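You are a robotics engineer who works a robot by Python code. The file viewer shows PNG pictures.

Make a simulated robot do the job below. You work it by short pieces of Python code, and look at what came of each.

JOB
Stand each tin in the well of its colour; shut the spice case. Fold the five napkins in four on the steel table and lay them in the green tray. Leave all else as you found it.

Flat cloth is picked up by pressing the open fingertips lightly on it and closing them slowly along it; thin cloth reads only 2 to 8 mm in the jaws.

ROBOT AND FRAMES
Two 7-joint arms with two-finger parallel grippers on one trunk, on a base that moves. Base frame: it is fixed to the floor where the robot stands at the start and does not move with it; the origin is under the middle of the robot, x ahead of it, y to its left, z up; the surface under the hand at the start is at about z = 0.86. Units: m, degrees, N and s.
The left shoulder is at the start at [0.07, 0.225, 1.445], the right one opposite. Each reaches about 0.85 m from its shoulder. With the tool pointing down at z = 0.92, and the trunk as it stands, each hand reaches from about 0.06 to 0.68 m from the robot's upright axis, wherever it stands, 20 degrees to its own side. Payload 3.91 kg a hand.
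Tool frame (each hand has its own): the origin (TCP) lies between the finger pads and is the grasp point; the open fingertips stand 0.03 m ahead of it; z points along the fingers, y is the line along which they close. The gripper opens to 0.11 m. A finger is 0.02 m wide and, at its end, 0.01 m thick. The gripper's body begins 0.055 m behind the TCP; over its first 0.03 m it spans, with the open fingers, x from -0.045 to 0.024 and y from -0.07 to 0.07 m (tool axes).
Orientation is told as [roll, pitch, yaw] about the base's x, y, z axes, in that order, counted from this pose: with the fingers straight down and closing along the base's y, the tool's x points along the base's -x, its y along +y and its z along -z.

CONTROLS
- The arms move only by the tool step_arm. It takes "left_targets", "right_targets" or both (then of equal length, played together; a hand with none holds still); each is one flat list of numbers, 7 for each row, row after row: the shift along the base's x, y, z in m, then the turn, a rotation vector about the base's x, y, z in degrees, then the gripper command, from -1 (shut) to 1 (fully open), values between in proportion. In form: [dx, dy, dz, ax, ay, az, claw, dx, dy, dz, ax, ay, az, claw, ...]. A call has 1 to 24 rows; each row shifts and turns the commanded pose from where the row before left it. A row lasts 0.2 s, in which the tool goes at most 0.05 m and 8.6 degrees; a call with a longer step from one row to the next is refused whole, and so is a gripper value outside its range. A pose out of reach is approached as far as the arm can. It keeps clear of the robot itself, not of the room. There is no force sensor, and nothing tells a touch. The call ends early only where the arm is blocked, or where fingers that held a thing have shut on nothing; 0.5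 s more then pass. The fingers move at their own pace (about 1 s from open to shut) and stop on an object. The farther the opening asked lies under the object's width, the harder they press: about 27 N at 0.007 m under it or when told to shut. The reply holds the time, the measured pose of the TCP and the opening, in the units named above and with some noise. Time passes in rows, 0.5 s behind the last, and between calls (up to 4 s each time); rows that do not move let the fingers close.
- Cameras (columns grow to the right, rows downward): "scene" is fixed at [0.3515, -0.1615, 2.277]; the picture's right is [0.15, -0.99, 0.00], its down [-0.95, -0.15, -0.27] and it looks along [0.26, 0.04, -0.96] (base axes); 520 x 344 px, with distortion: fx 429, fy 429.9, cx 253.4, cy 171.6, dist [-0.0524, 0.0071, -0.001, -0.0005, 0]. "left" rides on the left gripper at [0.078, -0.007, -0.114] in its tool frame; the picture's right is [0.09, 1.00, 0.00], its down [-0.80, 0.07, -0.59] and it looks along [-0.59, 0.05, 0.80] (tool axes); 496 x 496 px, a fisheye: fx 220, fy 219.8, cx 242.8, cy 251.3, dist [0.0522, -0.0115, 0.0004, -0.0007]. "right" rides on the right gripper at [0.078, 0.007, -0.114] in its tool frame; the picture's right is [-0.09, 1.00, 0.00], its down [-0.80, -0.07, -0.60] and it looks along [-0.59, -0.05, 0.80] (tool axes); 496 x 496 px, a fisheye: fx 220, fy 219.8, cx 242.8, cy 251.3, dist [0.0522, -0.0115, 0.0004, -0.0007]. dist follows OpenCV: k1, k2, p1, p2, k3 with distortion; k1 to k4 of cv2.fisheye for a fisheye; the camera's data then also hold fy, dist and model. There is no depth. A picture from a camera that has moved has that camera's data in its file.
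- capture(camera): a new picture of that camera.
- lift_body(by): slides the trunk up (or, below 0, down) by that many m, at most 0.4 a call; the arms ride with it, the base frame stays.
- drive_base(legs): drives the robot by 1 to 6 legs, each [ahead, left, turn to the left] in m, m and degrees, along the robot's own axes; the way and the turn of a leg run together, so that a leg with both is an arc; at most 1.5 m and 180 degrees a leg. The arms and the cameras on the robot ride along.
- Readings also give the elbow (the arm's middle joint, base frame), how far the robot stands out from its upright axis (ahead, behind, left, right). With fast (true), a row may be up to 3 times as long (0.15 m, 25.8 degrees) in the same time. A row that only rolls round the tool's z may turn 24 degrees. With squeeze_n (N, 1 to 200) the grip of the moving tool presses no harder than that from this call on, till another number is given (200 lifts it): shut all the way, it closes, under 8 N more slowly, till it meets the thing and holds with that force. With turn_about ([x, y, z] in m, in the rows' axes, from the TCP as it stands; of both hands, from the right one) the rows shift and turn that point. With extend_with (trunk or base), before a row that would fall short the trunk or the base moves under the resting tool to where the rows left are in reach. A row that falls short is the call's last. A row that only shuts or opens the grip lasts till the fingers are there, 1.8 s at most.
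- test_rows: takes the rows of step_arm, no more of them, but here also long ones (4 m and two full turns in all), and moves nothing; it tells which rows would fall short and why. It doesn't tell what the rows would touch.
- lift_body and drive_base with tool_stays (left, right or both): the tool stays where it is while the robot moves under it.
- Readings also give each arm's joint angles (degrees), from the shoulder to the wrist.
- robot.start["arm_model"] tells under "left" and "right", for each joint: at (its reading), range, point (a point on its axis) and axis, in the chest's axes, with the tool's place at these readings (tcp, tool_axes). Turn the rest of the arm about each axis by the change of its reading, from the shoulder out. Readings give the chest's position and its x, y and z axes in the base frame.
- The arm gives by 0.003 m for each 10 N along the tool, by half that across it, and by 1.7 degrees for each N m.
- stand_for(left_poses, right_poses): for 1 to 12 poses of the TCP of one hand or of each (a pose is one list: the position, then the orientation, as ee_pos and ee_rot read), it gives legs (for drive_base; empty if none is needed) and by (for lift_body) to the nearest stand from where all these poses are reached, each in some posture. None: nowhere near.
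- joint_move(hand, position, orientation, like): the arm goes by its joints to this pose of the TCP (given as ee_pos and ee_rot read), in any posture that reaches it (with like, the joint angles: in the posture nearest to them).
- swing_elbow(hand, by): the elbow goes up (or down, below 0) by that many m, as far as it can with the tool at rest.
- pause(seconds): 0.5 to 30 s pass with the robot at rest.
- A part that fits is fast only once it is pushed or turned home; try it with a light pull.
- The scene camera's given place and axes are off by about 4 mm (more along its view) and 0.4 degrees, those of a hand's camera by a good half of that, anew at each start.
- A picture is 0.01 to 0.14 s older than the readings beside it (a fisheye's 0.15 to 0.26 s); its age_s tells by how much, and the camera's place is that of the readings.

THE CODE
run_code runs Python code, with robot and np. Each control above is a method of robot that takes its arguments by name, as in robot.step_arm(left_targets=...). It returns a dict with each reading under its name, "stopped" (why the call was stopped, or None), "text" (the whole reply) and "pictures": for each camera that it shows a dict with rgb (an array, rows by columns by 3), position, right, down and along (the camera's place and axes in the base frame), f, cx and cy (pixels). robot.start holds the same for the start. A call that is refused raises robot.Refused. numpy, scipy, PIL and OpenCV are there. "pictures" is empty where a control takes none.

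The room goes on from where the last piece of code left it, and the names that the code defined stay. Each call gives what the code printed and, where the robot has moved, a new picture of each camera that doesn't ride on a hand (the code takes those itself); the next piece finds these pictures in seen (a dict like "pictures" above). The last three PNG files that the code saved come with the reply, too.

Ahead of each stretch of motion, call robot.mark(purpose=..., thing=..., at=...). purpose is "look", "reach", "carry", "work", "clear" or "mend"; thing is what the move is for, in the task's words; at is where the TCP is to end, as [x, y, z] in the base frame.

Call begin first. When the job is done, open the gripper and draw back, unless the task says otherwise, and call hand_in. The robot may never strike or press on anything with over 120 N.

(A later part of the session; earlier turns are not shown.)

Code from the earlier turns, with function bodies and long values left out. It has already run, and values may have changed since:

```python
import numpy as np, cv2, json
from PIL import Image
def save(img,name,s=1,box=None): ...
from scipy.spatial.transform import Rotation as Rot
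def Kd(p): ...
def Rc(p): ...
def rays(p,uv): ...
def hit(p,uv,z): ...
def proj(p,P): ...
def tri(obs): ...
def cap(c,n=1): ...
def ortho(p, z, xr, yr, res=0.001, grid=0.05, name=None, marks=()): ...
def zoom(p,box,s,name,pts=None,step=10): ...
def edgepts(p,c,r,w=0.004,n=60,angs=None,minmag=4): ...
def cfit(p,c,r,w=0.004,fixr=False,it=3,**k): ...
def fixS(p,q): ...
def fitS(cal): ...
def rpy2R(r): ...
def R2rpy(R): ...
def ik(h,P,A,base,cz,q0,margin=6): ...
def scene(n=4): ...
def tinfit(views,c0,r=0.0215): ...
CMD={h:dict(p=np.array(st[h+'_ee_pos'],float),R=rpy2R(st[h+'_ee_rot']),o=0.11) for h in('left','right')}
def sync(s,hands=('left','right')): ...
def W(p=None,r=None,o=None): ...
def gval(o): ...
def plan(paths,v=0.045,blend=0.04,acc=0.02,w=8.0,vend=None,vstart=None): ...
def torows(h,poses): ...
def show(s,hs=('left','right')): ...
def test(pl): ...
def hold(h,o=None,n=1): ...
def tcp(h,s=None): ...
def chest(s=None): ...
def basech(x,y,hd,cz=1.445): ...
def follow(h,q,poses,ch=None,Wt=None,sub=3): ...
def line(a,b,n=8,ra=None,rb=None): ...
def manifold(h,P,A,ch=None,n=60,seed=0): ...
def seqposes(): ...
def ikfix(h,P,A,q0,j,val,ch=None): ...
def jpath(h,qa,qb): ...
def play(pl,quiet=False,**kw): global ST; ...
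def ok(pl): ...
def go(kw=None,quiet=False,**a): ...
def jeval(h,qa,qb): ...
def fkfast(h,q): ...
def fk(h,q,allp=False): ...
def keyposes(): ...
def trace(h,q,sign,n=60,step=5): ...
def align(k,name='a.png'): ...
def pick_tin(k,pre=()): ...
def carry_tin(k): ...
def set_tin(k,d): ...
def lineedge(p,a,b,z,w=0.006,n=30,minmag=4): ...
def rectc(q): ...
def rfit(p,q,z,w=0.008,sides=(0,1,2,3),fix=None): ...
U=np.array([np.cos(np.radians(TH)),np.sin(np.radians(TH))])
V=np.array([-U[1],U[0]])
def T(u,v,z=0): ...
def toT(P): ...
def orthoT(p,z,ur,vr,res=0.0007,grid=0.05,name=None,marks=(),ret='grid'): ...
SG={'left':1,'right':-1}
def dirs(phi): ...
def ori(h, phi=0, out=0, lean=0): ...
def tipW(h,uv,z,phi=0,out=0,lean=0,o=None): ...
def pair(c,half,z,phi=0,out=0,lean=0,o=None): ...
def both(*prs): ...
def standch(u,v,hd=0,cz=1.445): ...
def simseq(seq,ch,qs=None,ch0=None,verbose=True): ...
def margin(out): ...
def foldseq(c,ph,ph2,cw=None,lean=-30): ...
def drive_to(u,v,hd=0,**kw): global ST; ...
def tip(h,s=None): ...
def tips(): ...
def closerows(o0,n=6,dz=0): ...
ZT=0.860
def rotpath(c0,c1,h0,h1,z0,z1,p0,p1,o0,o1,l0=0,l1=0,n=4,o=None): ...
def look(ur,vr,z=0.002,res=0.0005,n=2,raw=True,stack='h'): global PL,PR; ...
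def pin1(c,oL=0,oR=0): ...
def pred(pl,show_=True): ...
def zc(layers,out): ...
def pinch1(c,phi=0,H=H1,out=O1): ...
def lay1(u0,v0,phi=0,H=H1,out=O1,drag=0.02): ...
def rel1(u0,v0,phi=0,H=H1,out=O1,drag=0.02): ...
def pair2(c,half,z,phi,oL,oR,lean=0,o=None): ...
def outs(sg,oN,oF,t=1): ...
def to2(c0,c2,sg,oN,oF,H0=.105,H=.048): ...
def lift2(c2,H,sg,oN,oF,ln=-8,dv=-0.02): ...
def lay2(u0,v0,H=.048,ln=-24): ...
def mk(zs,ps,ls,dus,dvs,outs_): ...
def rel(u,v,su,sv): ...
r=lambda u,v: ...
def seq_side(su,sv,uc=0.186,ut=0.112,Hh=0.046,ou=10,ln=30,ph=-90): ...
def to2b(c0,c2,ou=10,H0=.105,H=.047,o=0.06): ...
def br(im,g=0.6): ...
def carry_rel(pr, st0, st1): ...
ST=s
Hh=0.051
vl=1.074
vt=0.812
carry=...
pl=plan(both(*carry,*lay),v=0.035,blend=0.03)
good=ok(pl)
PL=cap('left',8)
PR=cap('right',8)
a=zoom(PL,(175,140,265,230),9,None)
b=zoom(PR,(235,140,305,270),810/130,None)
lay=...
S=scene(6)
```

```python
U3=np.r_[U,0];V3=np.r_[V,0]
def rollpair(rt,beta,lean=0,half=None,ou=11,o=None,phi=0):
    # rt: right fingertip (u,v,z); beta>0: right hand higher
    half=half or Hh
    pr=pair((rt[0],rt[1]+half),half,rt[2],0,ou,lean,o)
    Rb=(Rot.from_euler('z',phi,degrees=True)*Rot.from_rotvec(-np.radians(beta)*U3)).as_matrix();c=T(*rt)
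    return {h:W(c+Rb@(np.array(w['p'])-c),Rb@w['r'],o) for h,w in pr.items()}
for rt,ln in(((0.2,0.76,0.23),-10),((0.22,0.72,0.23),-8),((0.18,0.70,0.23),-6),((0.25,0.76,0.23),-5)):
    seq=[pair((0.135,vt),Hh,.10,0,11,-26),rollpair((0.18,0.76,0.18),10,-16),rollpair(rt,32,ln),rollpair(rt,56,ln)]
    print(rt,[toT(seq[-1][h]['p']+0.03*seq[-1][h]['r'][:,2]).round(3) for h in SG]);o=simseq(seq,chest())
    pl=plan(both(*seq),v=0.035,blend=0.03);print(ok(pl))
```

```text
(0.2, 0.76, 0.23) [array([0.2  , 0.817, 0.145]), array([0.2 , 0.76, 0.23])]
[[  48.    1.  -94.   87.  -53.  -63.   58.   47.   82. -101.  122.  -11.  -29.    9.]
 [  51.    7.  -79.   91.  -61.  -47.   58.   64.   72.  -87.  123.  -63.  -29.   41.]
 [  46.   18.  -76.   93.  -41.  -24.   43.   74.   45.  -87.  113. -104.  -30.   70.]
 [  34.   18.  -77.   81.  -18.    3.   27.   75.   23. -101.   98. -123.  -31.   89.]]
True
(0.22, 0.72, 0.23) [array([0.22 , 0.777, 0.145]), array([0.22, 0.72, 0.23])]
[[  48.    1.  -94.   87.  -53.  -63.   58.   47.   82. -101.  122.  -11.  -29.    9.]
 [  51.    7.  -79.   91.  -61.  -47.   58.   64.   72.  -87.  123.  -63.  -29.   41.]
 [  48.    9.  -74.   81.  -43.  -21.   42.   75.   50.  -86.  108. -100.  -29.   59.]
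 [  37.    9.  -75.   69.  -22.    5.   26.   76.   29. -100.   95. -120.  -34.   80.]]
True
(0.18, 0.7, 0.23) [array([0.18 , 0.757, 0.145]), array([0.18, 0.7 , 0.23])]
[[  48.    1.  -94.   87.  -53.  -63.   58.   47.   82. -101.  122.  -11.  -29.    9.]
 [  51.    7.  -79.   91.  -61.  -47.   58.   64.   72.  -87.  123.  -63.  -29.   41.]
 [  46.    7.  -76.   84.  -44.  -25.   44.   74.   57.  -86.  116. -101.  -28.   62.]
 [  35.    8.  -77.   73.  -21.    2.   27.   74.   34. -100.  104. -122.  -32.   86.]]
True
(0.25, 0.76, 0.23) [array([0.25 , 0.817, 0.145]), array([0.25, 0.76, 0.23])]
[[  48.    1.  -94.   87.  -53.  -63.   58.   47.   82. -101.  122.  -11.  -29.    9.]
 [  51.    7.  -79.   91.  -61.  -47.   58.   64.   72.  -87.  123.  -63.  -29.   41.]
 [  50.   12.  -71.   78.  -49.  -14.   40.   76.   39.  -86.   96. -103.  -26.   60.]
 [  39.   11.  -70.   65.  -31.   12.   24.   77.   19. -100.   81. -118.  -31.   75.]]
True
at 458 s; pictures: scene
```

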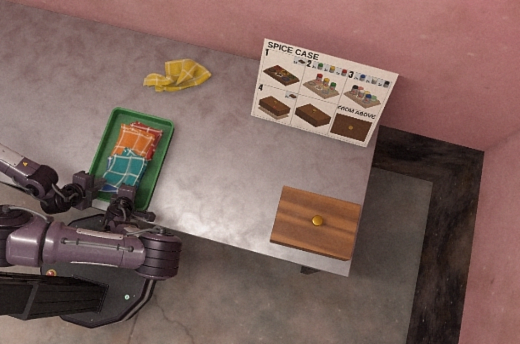

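```python
def tilt(rt,beta,bR,lean=0,half=None,o=None):
    a=rollpair(rt,beta,lean,half,o=o);b=rollpair(rt,bR,lean,half,o=o);return {'left':a['left'],'right':b['right']}
for rt,ln,bR in(((0.2,0.74,0.225),-20,35),((0.2,0.74,0.225),-30,35),((0.2,0.66,0.21),-20,30),((0.16,0.62,0.21),-20,35),((0.16,0.62,0.21),-30,35)):
    seq=[pair((0.135,vt),Hh,.10,0,11,-28),tilt((0.18,0.76,0.18),10,6,-24),tilt(rt,32,bR*.55,ln),tilt(rt,56,bR,ln)]
    print(rt,ln,bR);o=simseq(seq,chest())
    t=trace('right',o['right'][-1],1,n=16);print('  null',t[::3,:7].round(0).tolist())
```

```text
(0.2, 0.74, 0.225) -20 35
[[  49.    1.  -97.   88.  -50.  -65.   59.   45.   82. -102.  123.   -6.  -29.    6.]
 [  54.    8.  -87.   95.  -52.  -53.   58.   60.   80.  -90.  128.  -44.  -32.   29.]
 [  53.   17.  -92.   95.  -22.  -32.   45.   69.   68.  -84.  125.  -78.  -34.   48.]
 [  42.   16.  -97.   81.    7.   -5.   35.   72.   51.  -90.  120. -102.  -43.   70.]]
  null [[72.0, 51.0, -90.0, 120.0, -102.0, -43.0, 70.0], [81.0, 50.0, -100.0, 121.0, -96.0, -39.0, 71.0], [90.0, 48.0, -110.0, 122.0, -91.0, -36.0, 71.0], [98.0, 46.0, -120.0, 122.0, -85.0, -33.0, 73.0], [106.0, 41.0, -130.0, 123.0, -78.0, -29.0, 74.0], [113.0, 36.0, -139.0, 124.0, -71.0, -26.0, 77.0]]
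(0.2, 0.74, 0.225) -30 35
[[  49.    1.  -97.   88.  -50.  -65.   59.   45.   82. -102.  123.   -6.  -29.    6.]
 [  54.    8.  -87.   95.  -52.  -53.   58.   60.   80.  -90.  128.  -44.  -32.   29.]
 [  57.   15. -103.   98.   -4.  -42.   42.   65.   76.  -86.  131.  -61.  -44.   36.]
 [  47.   11. -112.   81.   27.  -16.   39.   67.   56.  -89.  126.  -97.  -56.   66.]]
  null [[67.0, 56.0, -89.0, 126.0, -97.0, -56.0, 66.0], [77.0, 55.0, -100.0, 127.0, -92.0, -53.0, 67.0], [86.0, 53.0, -110.0, 127.0, -88.0, -50.0, 69.0], [94.0, 50.0, -120.0, 128.0, -82.0, -48.0, 71.0], [102.0, 46.0, -130.0, 128.0, -77.0, -45.0, 73.0], [110.0, 40.0, -139.0, 129.0, -71.0, -42.0, 76.0]]
(0.2, 0.66, 0.21) -20 30
[[  49.    1.  -97.   88.  -50.  -65.   59.   45.   82. -102.  123.   -6.  -29.    6.]
 [  54.    8.  -87.   95.  -52.  -53.   58.   60.   80.  -90.  128.  -44.  -32.   29.]
 [  52.    1.  -93.   79.  -20.  -32.   45.   66.   84.  -85.  121.  -61.  -26.   26.]
 [  42.   -0.  -99.   64.    9.   -4.   38.   67.   73.  -86.  121.  -76.  -41.   38.]]
  null [[67.0, 73.0, -86.0, 121.0, -76.0, -41.0, 38.0], [77.0, 73.0, -97.0, 121.0, -74.0, -40.0, 40.0], [87.0, 72.0, -108.0, 122.0, -72.0, -39.0, 41.0], [96.0, 71.0, -119.0, 122.0, -69.0, -37.0, 42.0], [105.0, 68.0, -130.0, 122.0, -66.0, -35.0, 44.0], [114.0, 65.0, -141.0, 123.0, -62.0, -33.0, 46.0]]
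(0.16, 0.62, 0.21) -20 35
[[  49.    1.  -97.   88.  -50.  -65.   59.   45.   82. -102.  123.   -6.  -29.    6.]
 [  54.    8.  -87.   95.  -52.  -53.   58.   60.   80.  -90.  128.  -44.  -32.   29.]
 [  51.   -6.  -96.   77.  -18.  -36.   46.   64.   95.  -86.  126.  -55.  -27.   19.]
 [  42.   -7. -106.   62.   13.   -9.   41.   63.   82.  -86.  127.  -74.  -47.   35.]]
  null [[63.0, 82.0, -86.0, 127.0, -74.0, -47.0, 35.0], [74.0, 82.0, -97.0, 127.0, -73.0, -46.0, 35.0], [84.0, 81.0, -108.0, 127.0, -72.0, -45.0, 36.0], [94.0, 81.0, -119.0, 127.0, -71.0, -45.0, 37.0], [104.0, 79.0, -130.0, 127.0, -69.0, -44.0, 38.0], [113.0, 77.0, -141.0, 127.0, -67.0, -42.0, 39.0]]
(0.16, 0.62, 0.21) -30 35
[[  49.    1.  -97.   88.  -50.  -65.   59.   45.   82. -102.  123.   -6.  -29.    6.]
 [  54.    8.  -87.   95.  -52.  -53.   58.   60.   80.  -90.  128.  -44.  -32.   29.]
 [  54.   -8. -107.   78.   -5.  -45.   47.   58.  103.  -91.  130.  -32.  -30.    5.]
 [  46.  -13. -122.   59.   29.  -22.   50.   58.   93.  -91.  132.  -42.  -53.    9.]]
  null [[58.0, 93.0, -91.0, 132.0, -42.0, -53.0, 9.0], [47.0, 93.0, -80.0, 132.0, -42.0, -53.0, 10.0], [36.0, 93.0, -70.0, 132.0, -42.0, -52.0, 10.0], [25.0, 94.0, -59.0, 132.0, -42.0, -52.0, 11.0], [15.0, 94.0, -49.0, 132.0, -41.0, -52.0, 11.0], [4.0, 95.0, -38.0, 132.0, -41.0, -52.0, 12.0]]
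at 458 s; pictures: none, as the robot has not moved
```

```python
rt=(0.195,0.62,0.215);ln=-16;bR=40
seq=[pair((0.14,vt),Hh,.10,0,11,-28),tilt((0.185,0.745,0.185),8,5,-22),tilt((0.195,0.665,0.205),30,21,-18),tilt(rt,56,bR,ln)]
pl=plan(both(*seq),v=0.03,blend=0.03,w=6);good=ok(pl);m=pred(pl);print(good,m)
if good and m>0:
    robot.mark(purpose='mend',thing='teal napkin (inner layer slipped)',at=[float(x) for x in seq[-1]['left']['p']])
    play(pl,True);tips();print(ST['left_joint angles'],ST['right_joint angles'])
    PL=cap('left',4);PR=cap('right',4)
    a=zoom(PL,(160,100,320,270),5,None);b=zoom(PR,(160,100,320,270),5,None)
    Image.fromarray(br(np.hstack([a,b]),0.7)).save('z.png')
```

```text
pred left min [  40.   -8. -114.   56.  -58.  -66.   35.] max [ 53.   4. -83.  90.   1.  -1.  61.]
  pred right min [  35.   69. -109.  116.  -89.  -45.   -8.] max [ 69.  83. -86. 126.  19. -27.  45.]
True -5.3819312300204984
at 458 s; pictures: scene
```

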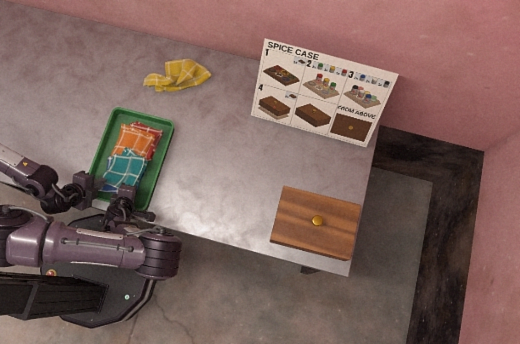

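```python
rt=(0.19,0.61,0.212);ln=-18;bR=35
seq=[pair((0.14,vt),Hh,.10,0,11,-28),tilt((0.185,0.745,0.185),8,5,-22),tilt((0.19,0.66,0.205),30,19,-19),tilt(rt,56,bR,ln)]
pl=plan(both(*seq),v=0.03,blend=0.03,w=6);good=ok(pl);m=pred(pl);print(good,m)
if good and m>0:
    robot.mark(purpose='mend',thing='teal napkin (inner layer slipped)',at=[float(x) for x in seq[-1]['left']['p']])
    play(pl,True);tips();print(ST['left_joint angles'],ST['right_joint angles'])
    PL=cap('left',4);PR=cap('right',4)
    a=zoom(PL,(160,100,320,270),5,None);b=zoom(PR,(160,100,320,270),5,None)
    Image.fromarray(br(np.hstack([a,b]),0.7)).save('z.png')
```

```text
pred left min [  40.  -10. -114.   55.  -58.  -66.   36.] max [ 53.   4. -83.  90.   5.  -2.  61.]
  pred right min [  35.   76. -109.  116.  -77.  -43.   -8.] max [ 67.  83. -86. 126.  19. -26.  34.]
True 7.231611253916128
tips {'left': ([0.1911, 0.6662, 0.1282], 0.0022), 'right': ([0.1911, 0.6098, 0.211], 0.0022)}
[39.3, -9.4, -95.8, 55.6, 5.1, -2.8, 35.4] [63.3, 78.7, -82.7, 120.7, -76.9, -43.3, 33.7]
at 463 s; pictures: scene, z.png
```

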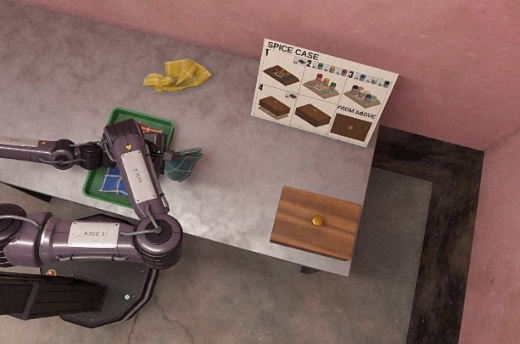

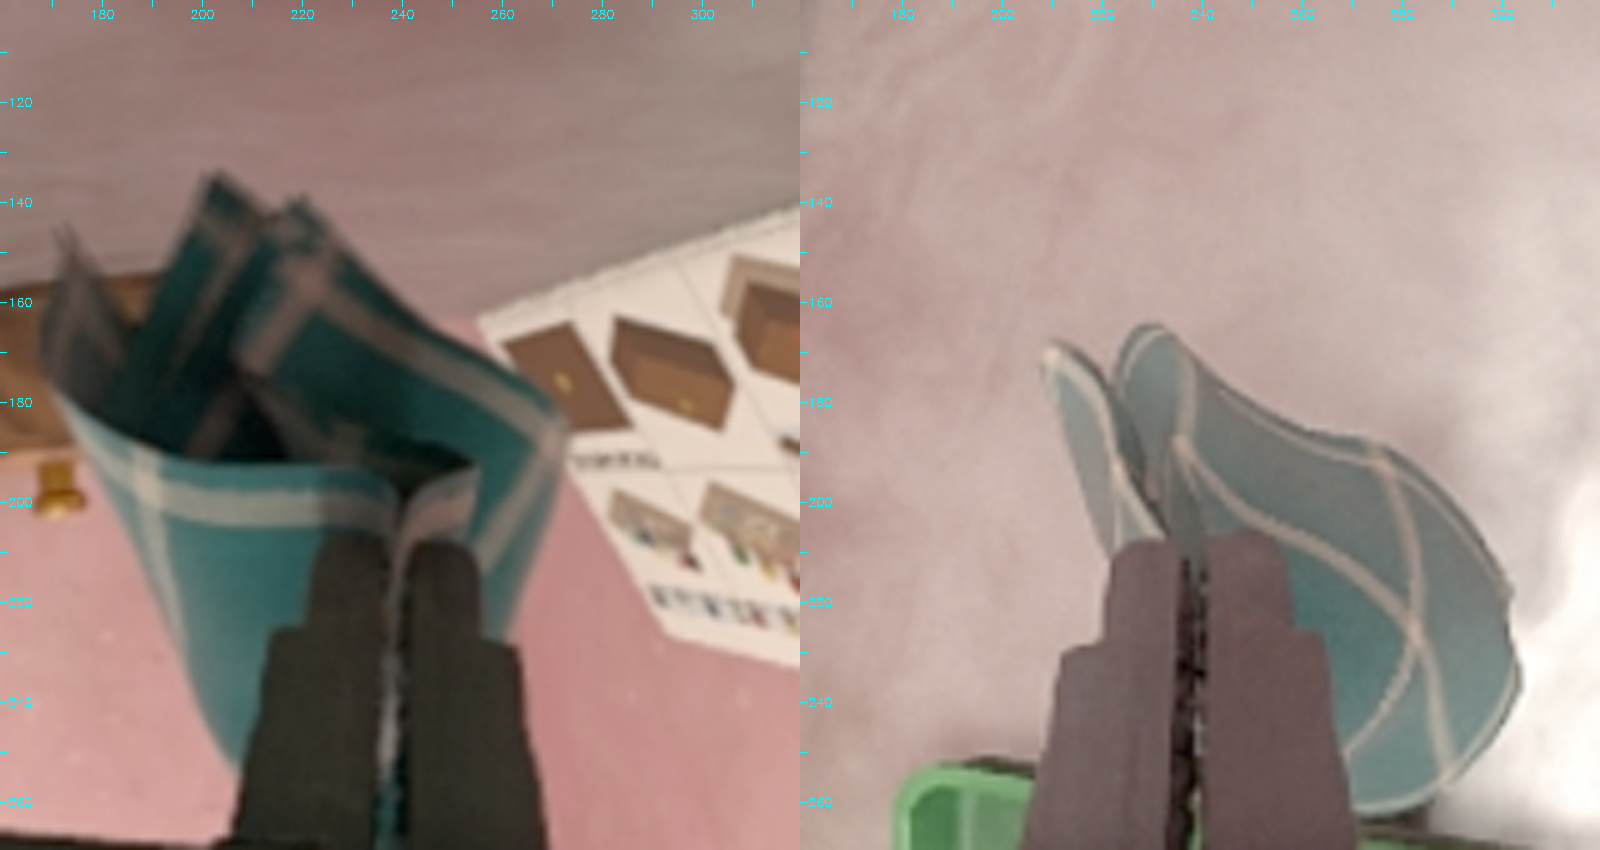

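```python
play({'left':hold('left',0.03,1)+hold('left',0.055,2)},True);tips()
PL=cap('left',4);PR=cap('right',4)
a=zoom(PL,(150,100,320,280),4.7,None);b=zoom(PR,(160,110,330,290),4.7,None)
Image.fromarray(br(np.hstack([a,b]),0.7)).save('z.png')
S=scene(4);zoom(S,(140,120,230,200),9,'s.png')
```

```text
tips {'left': ([0.1917, 0.6671, 0.1273], 0.0551), 'right': ([0.1908, 0.6098, 0.2117], 0.002)}
at 465 s; pictures: scene, z.png, s.png
```

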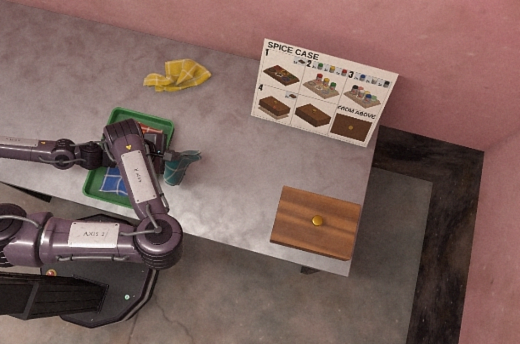

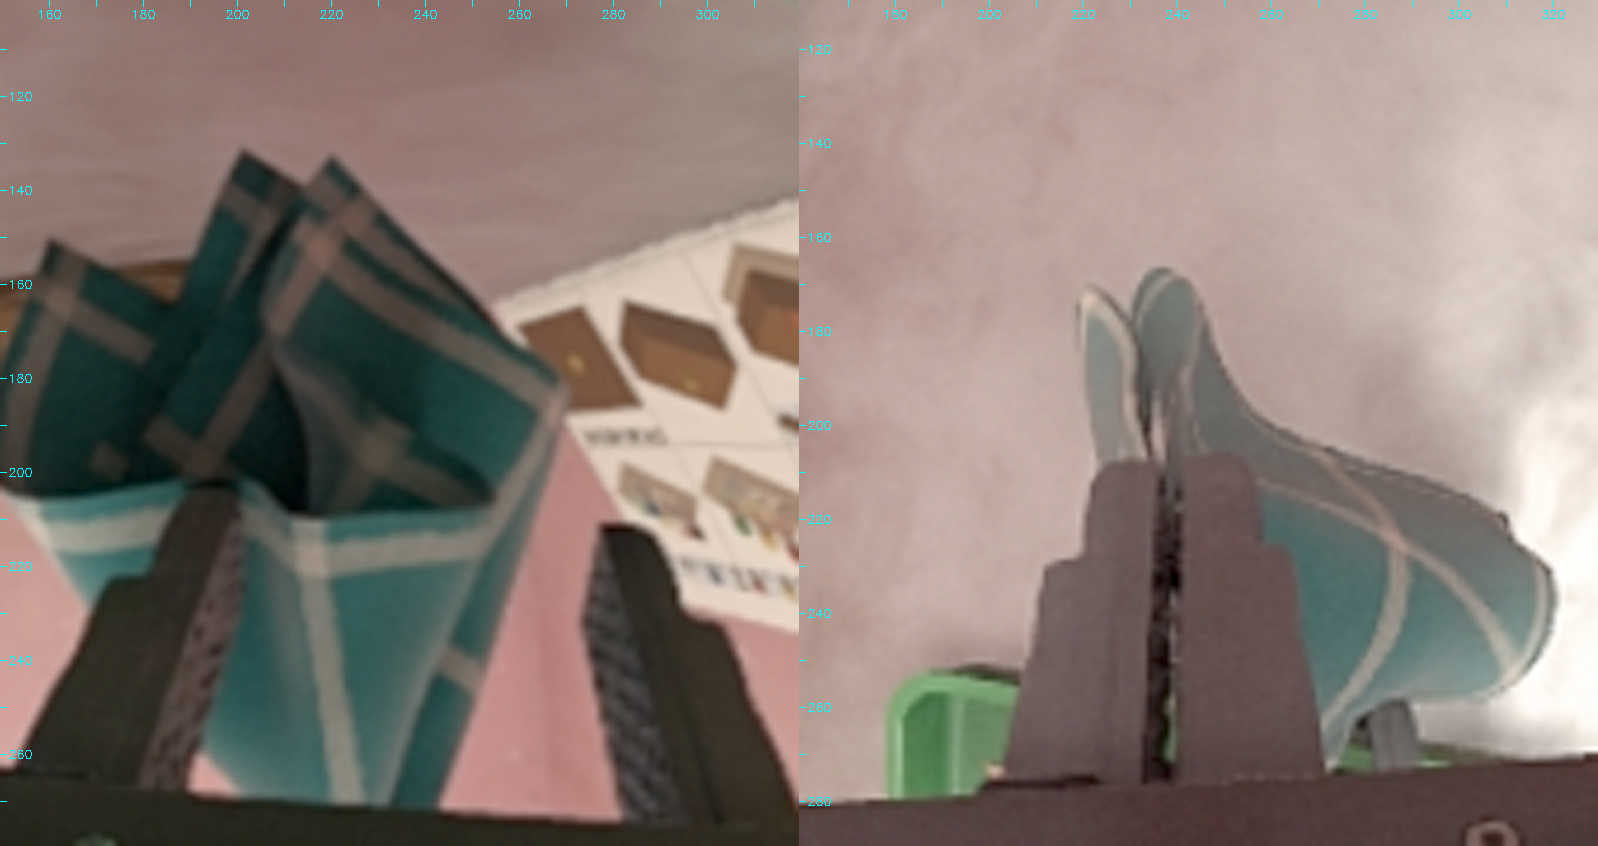

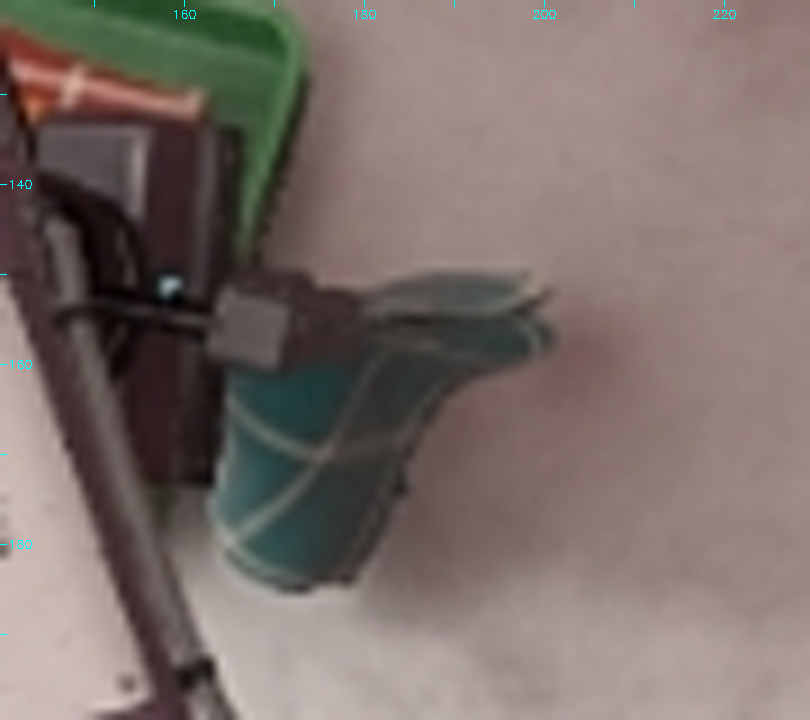

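```python
PL=cap('left',8);PR=cap('right',8);S=scene(8)
print(toT(np.array(PL['position'])).round(3),toT(np.array(PR['position'])).round(3))
cor={'c4':(160,150.5),'c3':(201.5,131.5),'c2':(220,132.5),'a':(215,209.5),'q4':(150,203),'r':(255,206)}
imR=br(zoom(PR,(200,150,340,290),6,None),0.7);imS=br(zoom(S,(140,135,215,200),12,None),0.7)
cols=[(255,0,0),(255,255,0),(0,255,0),(255,0,255),(255,255,255),(0,128,255)]
for (k,px),col in zip(cor.items(),cols):
    r_=rays(PL,px)[0];pts=np.array(PL['position'])+np.outer(np.arange(0.12,0.30,0.02),r_)
    print(k,[toT(p).round(3).tolist() for p in pts[::2]])
    for im,p,box,s in((imR,PR,(200,150),6),(imS,S,(140,135),12)):
        for i,q in enumerate(proj(p,pts)):
            c=(int((q[0]-box[0]+.5)*s),int((q[1]-box[1]+.5)*s));cv2.circle(im,c,2,col,-1);cv2.putText(im,str(12+2*i),(c[0]+3,c[1]),0,0.35,col,1)
Image.fromarray(imR).save('a.png');Image.fromarray(imS).save('b.png')
Image.fromarray(br(zoom(PL,(120,110,300,280),5,None),0.6)).save('z.png')
```

```text
[0.146 0.824 0.108] [0.145 0.592 0.368]
c4 [[0.14, 0.707, 0.081], [0.138, 0.668, 0.072], [0.136, 0.629, 0.063], [0.134, 0.59, 0.055], [0.132, 0.551, 0.046]]
c3 [[0.162, 0.71, 0.074], [0.167, 0.672, 0.063], [0.173, 0.634, 0.051], [0.178, 0.596, 0.04], [0.183, 0.558, 0.028]]
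c2 [[0.171, 0.711, 0.075], [0.18, 0.673, 0.064], [0.188, 0.636, 0.053], [0.197, 0.598, 0.043], [0.205, 0.561, 0.032]]
a [[0.166, 0.706, 0.115], [0.172, 0.666, 0.118], [0.179, 0.627, 0.12], [0.185, 0.587, 0.123], [0.192, 0.548, 0.125]]
q4 [[0.132, 0.705, 0.107], [0.127, 0.665, 0.107], [0.122, 0.625, 0.107], [0.118, 0.585, 0.107], [0.113, 0.546, 0.107]]
r [[0.187, 0.711, 0.116], [0.2, 0.673, 0.118], [0.214, 0.636, 0.121], [0.227, 0.598, 0.123], [0.241, 0.561, 0.126]]
at 465 s; pictures: a.png, b.png, z.png
```

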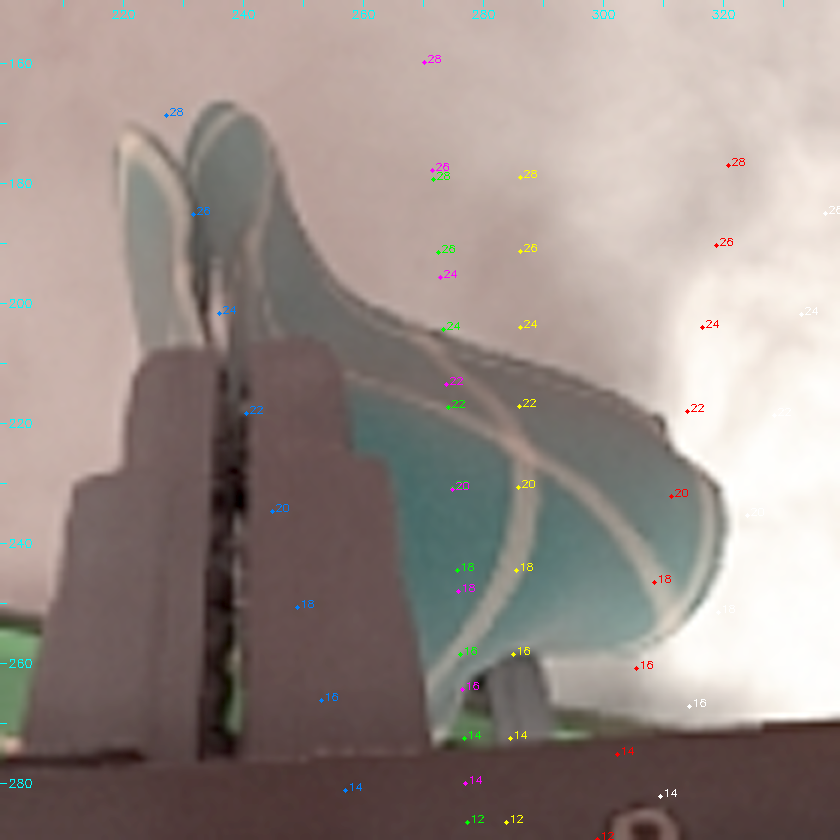

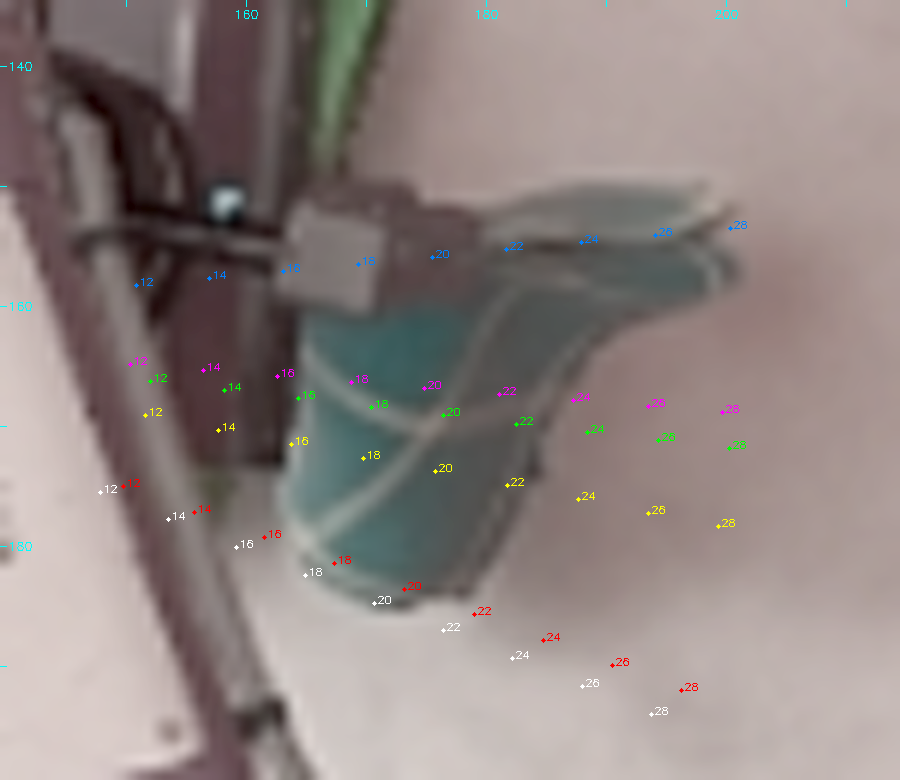

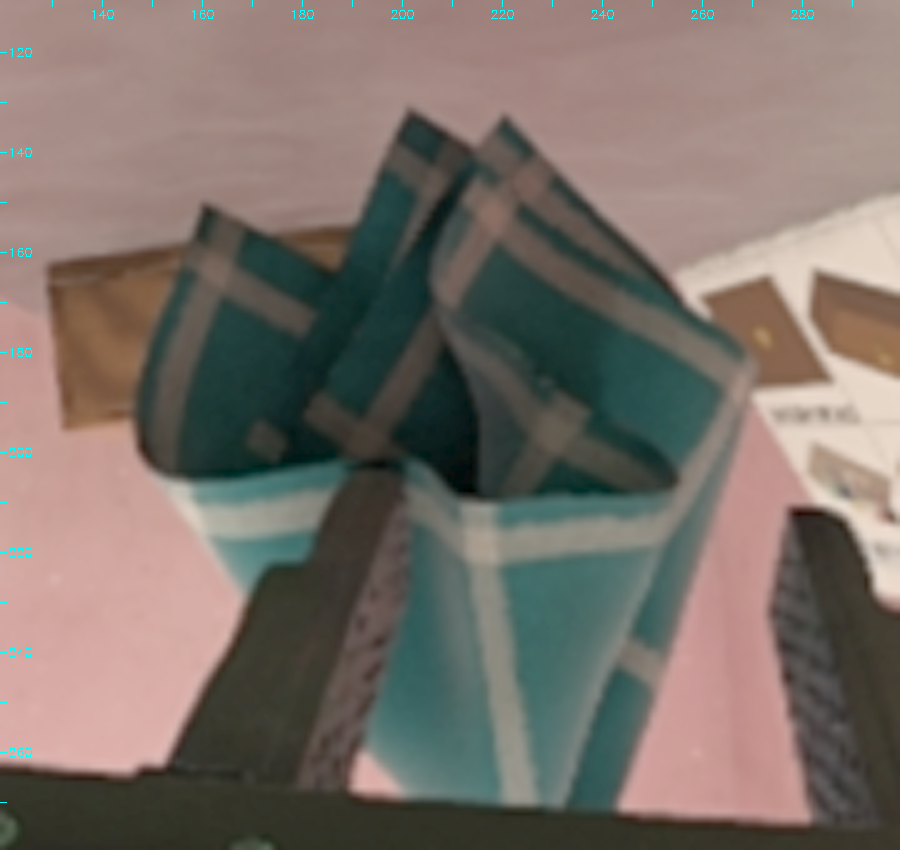

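```python
Rl=tilt(rt,52,35,-22)['left']['r'];zl=Rl[:,2];print('finger dir',np.r_[zl[:2]@U,zl[:2]@V,zl[2]].round(2),'close',np.r_[Rl[:2,1]@U,Rl[:2,1]@V,Rl[2,1]].round(2))
def tw(p,R,o=None): return W(T(*p)-0.03*R[:,2],R,o)
c4=np.array([0.135,0.614,0.060+0.025])
zt=np.r_[zl[:2]@U,zl[:2]@V,zl[2]]
goal=c4+np.array([0.003,-0.002,0.014])+0.012*zt
pre=goal-0.05*zt
Rr=CMD['right']['R'];pr_=CMD['right']['p']
pl=plan(dict(left=[tw(np.array([0.175,0.685,0.132]),Rl,0.048),tw(pre,Rl,0.04)],right=[W(pr_+[0,0,0.008],Rr),W(pr_+[0,0,0.025],Rr)]),v=0.022,blend=0.015)
good=ok(pl);print(good,pred(pl),pre,goal)
if good:
    play(pl,True);tips();print('cam',toT(np.array(cap('left',1)['position'])).round(3))
    PLo=PL;PL=cap('left',6);PR=cap('right',6);S=scene(4)
    a=zoom(PL,(160,110,330,290),4.7,None,pts=proj(PL,np.array([T(*c4),T(*goal)])));b=zoom(PR,(190,120,360,300),4.7,None,pts=proj(PR,np.array([T(*c4),T(*goal)])))
    Image.fromarray(br(np.hstack([a,b]),0.65)).save('z.png')
```

```text
finger dir [ 0.37 -0.83 -0.41] close [0.93 0.3  0.23]
TEST: left hand would fall short: row 4, 5 (row 4: the arm would meet the robot's body; short by 0.009 m and 0.0 degrees; the last pose is in reach with the trunk moved by -0.05 m; with extend_with the robot looks for a place from which the rows are in reach)
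  pred left min [  33.  -13. -101.   58.    6.  -15.   30.] max [ 39.  -6. -97.  64.  12. -10.  34.]
  pred right min [ 64.  78. -82. 120. -83. -42.  34.] max [ 66.  79. -81. 122. -79. -40.  36.]
False 1.0688597439197594 [0.124  0.6437 0.1146] [0.1424 0.602  0.0941]
at 465 s; pictures: scene
```

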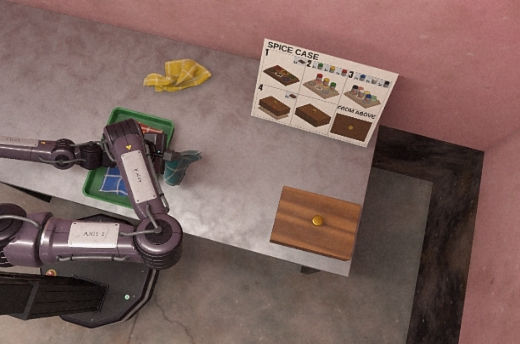

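```python
t=trace('right',ST['right_joint angles'],1,n=12);print(np.c_[t[::2,:7].round(0),t[::2,7:].round(3)])
for sh in([0.06,0.0,0.02],[0.06,0.02,0.02],[0.05,0.01,0.015]):
    sh=np.array(sh);c4=np.array([0.135,0.614,0.060])+sh
    Rl=tilt(rt,52,35,-18)['left']['r'];zl=Rl[:,2];zt=np.r_[zl[:2]@U,zl[:2]@V,zl[2]]
    goal=c4+np.array([0.003,-0.002,0.014])+0.012*zt;pre=goal-0.05*zt
    shw=sh[0]*U3+sh[1]*V3+[0,0,sh[2]]
    pl=plan(dict(left=[tw(np.array([0.185,0.695,0.132]),Rl,0.048),tw(pre,Rl,0.04),tw(goal,Rl,0.04)],right=[W(pr_+0.2*shw,Rr),W(pr_+shw,Rr),W(pr_+shw,Rr)]),v=0.022,blend=0.015)
    print(sh,ok(pl),pred(pl))
```

```text
[[  63.      79.     -83.     121.     -77.     -43.      34.       0.135   -0.516   -0.032]
 [  70.      79.     -90.     121.     -76.     -43.      34.       0.137   -0.516   -0.026]
 [  77.      79.     -97.     121.     -75.     -42.      35.       0.14    -0.516   -0.02 ]
 [  83.      78.    -105.     121.     -74.     -41.      35.       0.143   -0.516   -0.014]
 [  90.      78.    -112.     121.     -73.     -41.      36.       0.146   -0.515   -0.007]
 [  96.      77.    -119.     121.     -71.     -40.      36.       0.149   -0.514    0.   ]]
TEST: left hand would fall short: row 4, 5, 6, 7 (row 4: the arm would meet the robot's body; short by 0.011 m and 0.0 degrees; the last pose is in reach with the trunk moved by -0.45 m; with extend_with the robot looks for a place from which the rows are in reach)
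  pred left min [ 33. -62. -97. -35.   1.  -9.  32.] max [ 41.  -5. -95.  63.   3.  32.  36.]
  pred right min [ 64.  70. -82. 109. -82. -43.  31.] max [ 68.  77. -80. 119. -78. -40.  33.]
[0.06 0.   0.02] False 2.035900064134424
TEST: left hand would fall short: row 5, 6, 7 (row 5: the arm would meet the robot's body; short by 0.017 m and 0.0 degrees; the last pose is in reach with the trunk moved by -0.15 m; with extend_with the robot looks for a place from which the rows are in reach)
  pred left min [ 37. -32. -97.  17.   2.  -9.  36.] max [ 41.  -5. -96.  63.   3.   9.  36.]
  pred right min [ 64.  67. -82. 110. -85. -43.  34.] max [ 68.  77. -80. 119. -79. -40.  35.]
[0.06 0.02 0.02] False -1.3109542843049553
TEST: left hand would fall short: row 4, 5, 6, 7 (row 4: the arm would meet the robot's body; short by 0.006 m and 0.0 degrees; the last pose is in reach with the trunk moved by -0.15 m; with extend_with the robot looks for a place from which the rows are in reach)
  pred left min [ 35. -34. -97.  15.   2.  -9.  33.] max [ 41.  -5. -95.  63.   3.  10.  36.]
  pred right min [ 64.  70. -82. 111. -83. -43.  34.] max [ 67.  77. -80. 119. -78. -41.  34.]
[0.05  0.01  0.015] False 1.1649953164236848
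at 465 s; pictures: scene
```

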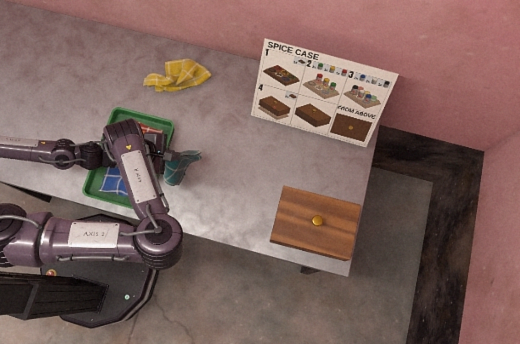

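```python
Rl=tilt(rt,46,35,-12)['left']['r']
Rs=[tilt(rt,20,20,-18)['right']['r'],tilt(rt,6,6,-18)['right']['r'],tilt(rt,0,0,-16)['right']['r']]
pl=plan(dict(left=[tw((0.19,0.78,0.15),Rl,0.045),tw((0.20,0.98,0.15),Rl,0.04),tw((0.21,1.14,0.125),Rl,0.04)],right=[tw((0.20,0.68,0.228),Rs[0]),tw((0.225,0.86,0.232),Rs[1]),tw((0.24,1.01,0.225),Rs[2])]),v=0.035,blend=0.05)
good=ok(pl);m=pred(pl);print(good,m)
```

```text
pred left min [ 41.  -6. -96.  60. -12. -11.  32.] max [ 50.  62. -94. 101.   2.  25.  42.]
  pred right min [ 64.  28. -82. 104. -79. -41.  34.] max [ 68.  78. -78. 123. -75. -28.  67.]
True 4.992189898921339
at 465 s; pictures: scene
```

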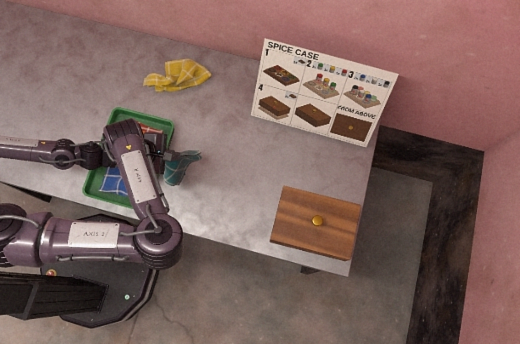

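```python
robot.mark(purpose='mend',thing='teal napkin (take a corner to spread it again)',at=[float(x) for x in pl['left'][-1][0]])
play(pl,True);tips();print(ST['left_joint angles'],ST['right_joint angles'])
PL=cap('left',8);PR=cap('right',8);S=scene(6)
a=zoom(PL,(140,100,320,280),4.7,None);b=zoom(PR,(170,110,350,290),4.7,None)
Image.fromarray(br(np.hstack([a,b]),0.65)).save('z.png')
zoom(S,(20,90,120,180),9,'s.png')
```

```text
tips {'left': ([0.2117, 1.141, 0.1244], 0.0391), 'right': ([0.2405, 1.0112, 0.2251], 0.002)}
[50.7, 62.2, -97.0, 96.6, -11.3, 23.5, 31.8] [75.8, 29.2, -88.2, 107.2, -73.0, -26.1, 70.9]
at 472 s; pictures: scene, z.png, s.png
```

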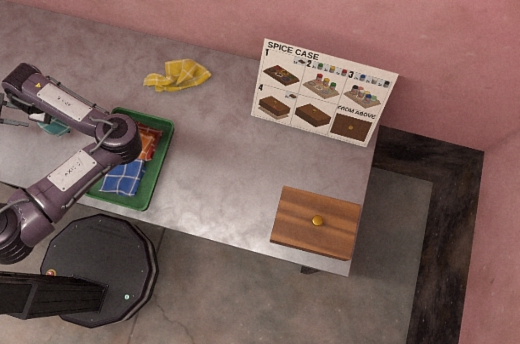

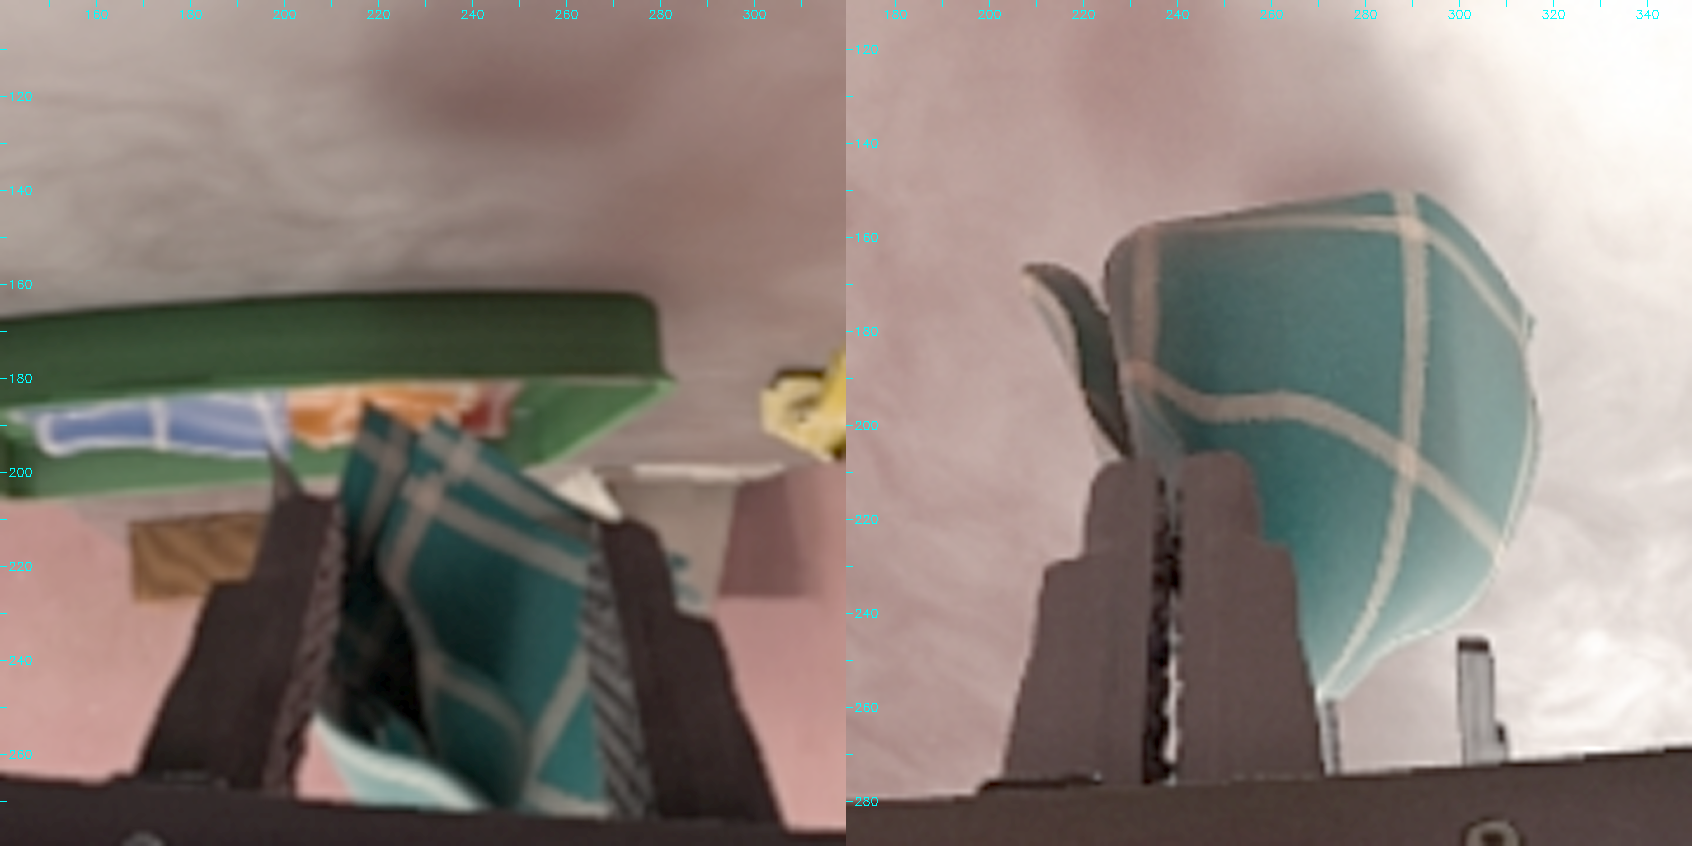

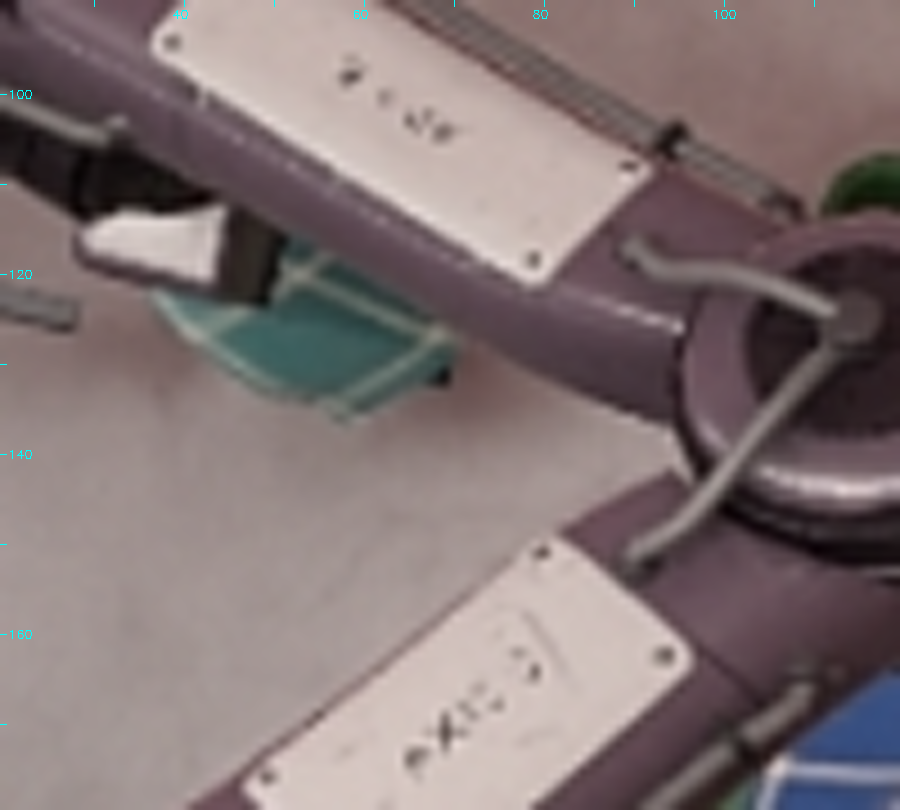

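```python
X,res=tri([(PL,(196.5,194.5)),(PR,(315.5,176.5))]);print(toT(X).round(4),res,proj(S,X))
X2,res=tri([(PL,(196.5,194.5)),(PR,(315.5,176.5)),(S,(58,136.5))]);print(toT(X2).round(4),res)
X3,res=tri([(PL,(217,184.5)),(S,(69.5,132.5))]);print('c3',toT(X3).round(4),res)
X4,res=tri([(PR,(290,158)),(S,(67.5,127))]);print('hem quarter',toT(X4).round(4),res)
X5,res=tri([(PR,(308,227)),(S,(42.5,127))]);print('side quarter',toT(X5).round(4),res)
print(toT(np.array(PL['position'])).round(3))
```

```text
[0.1821 1.0426 0.0848] [array([ 2.5, -0.3]), array([2.3, 0.3])] [ 58.5435 137.3616]
[0.1828 1.0437 0.0853] [array([ 3.1, -0. ]), array([1.7, 1.2]), array([0.2, 0.5])]
c3 [0.2088 1.0208 0.0696] [array([2. , 0.4]), array([-0.2,  0.8])]
hem quarter [0.2154 1.0053 0.1223] [array([0.6, 1.3]), array([ 0.5, -0.1])]
side quarter [0.1881 1.0728 0.1486] [array([ 0.9, -1.1]), array([-0.3, -0.4])]
[0.179 1.301 0.136]
at 472 s; pictures: none, as the robot has not moved
```

```python
zl=Rl[:,2];zt=np.r_[zl[:2]@U,zl[:2]@V,zl[2]];print(zt)
goal=np.array([0.180,1.036,0.093]);pre=goal-0.032*zt
go(left=[tw(pre,Rl,0.03)],v=0.022,quiet=True);tips()
PL=cap('left',8);PR=cap('right',8)
a=zoom(PL,(190,150,290,250),8,None);b=zoom(PR,(260,150,360,250),8,None)
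Image.fromarray(br(np.hstack([a,b]),0.65)).save('z.png')
```

```text
[ 0.2041 -0.8232 -0.5297]
tips {'left': ([0.1746, 1.0625, 0.1098], 0.0301), 'right': ([0.2404, 1.0105, 0.2251], 0.002)}
at 473 s; pictures: scene, z.png
```

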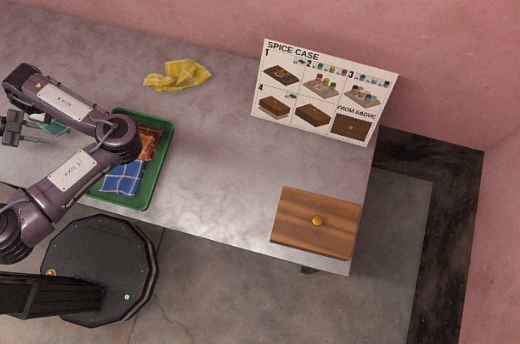

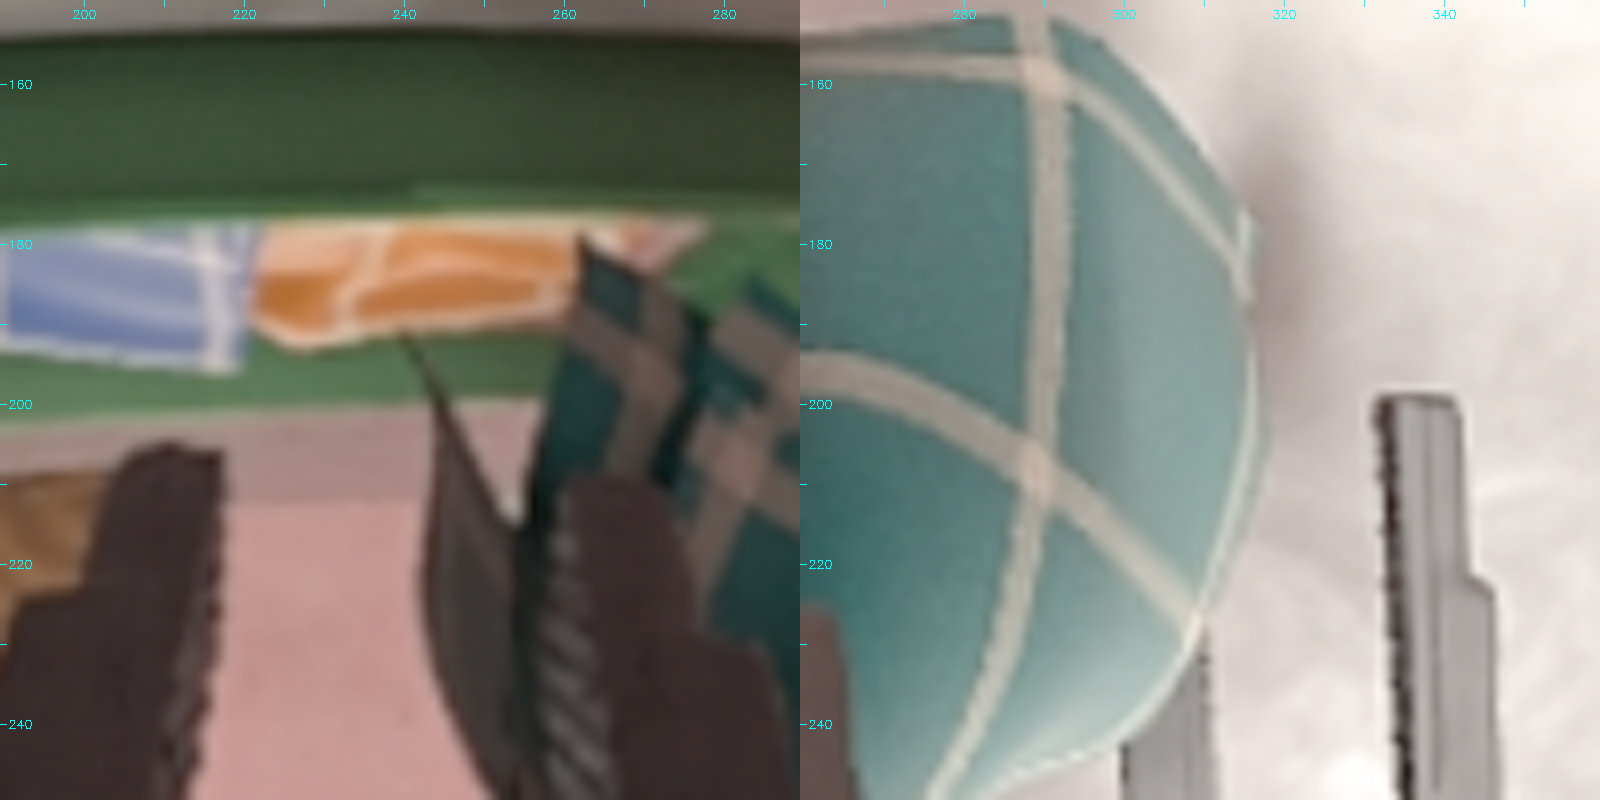

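```python
goal=np.array([0.1765,1.036,0.094])
go(left=[tw(goal,Rl,0.03)],v=0.016,quiet=True)
PL=cap('left',4);a=zoom(PL,(190,150,290,250),8,None)
rows=[]
for t,o in zip((.5,1,1),(0.022,0.014,0.0)):
    w=tw(goal+np.array([0.007,0.001,0.001])*t,Rl,o);rows.append((np.array(w['p']),w['r'],o))
play({'left':rows},True,squeeze_n=25);tips()
PL=cap('left',4);b=zoom(PL,(190,150,290,250),8,None)
Image.fromarray(br(np.hstack([a,b]),0.65)).save('z.png')
```

```text
tips {'left': ([0.1846, 1.0374, 0.0952], 0.0018), 'right': ([0.2404, 1.0104, 0.2251], 0.002)}
at 476 s; pictures: scene, z.png
```

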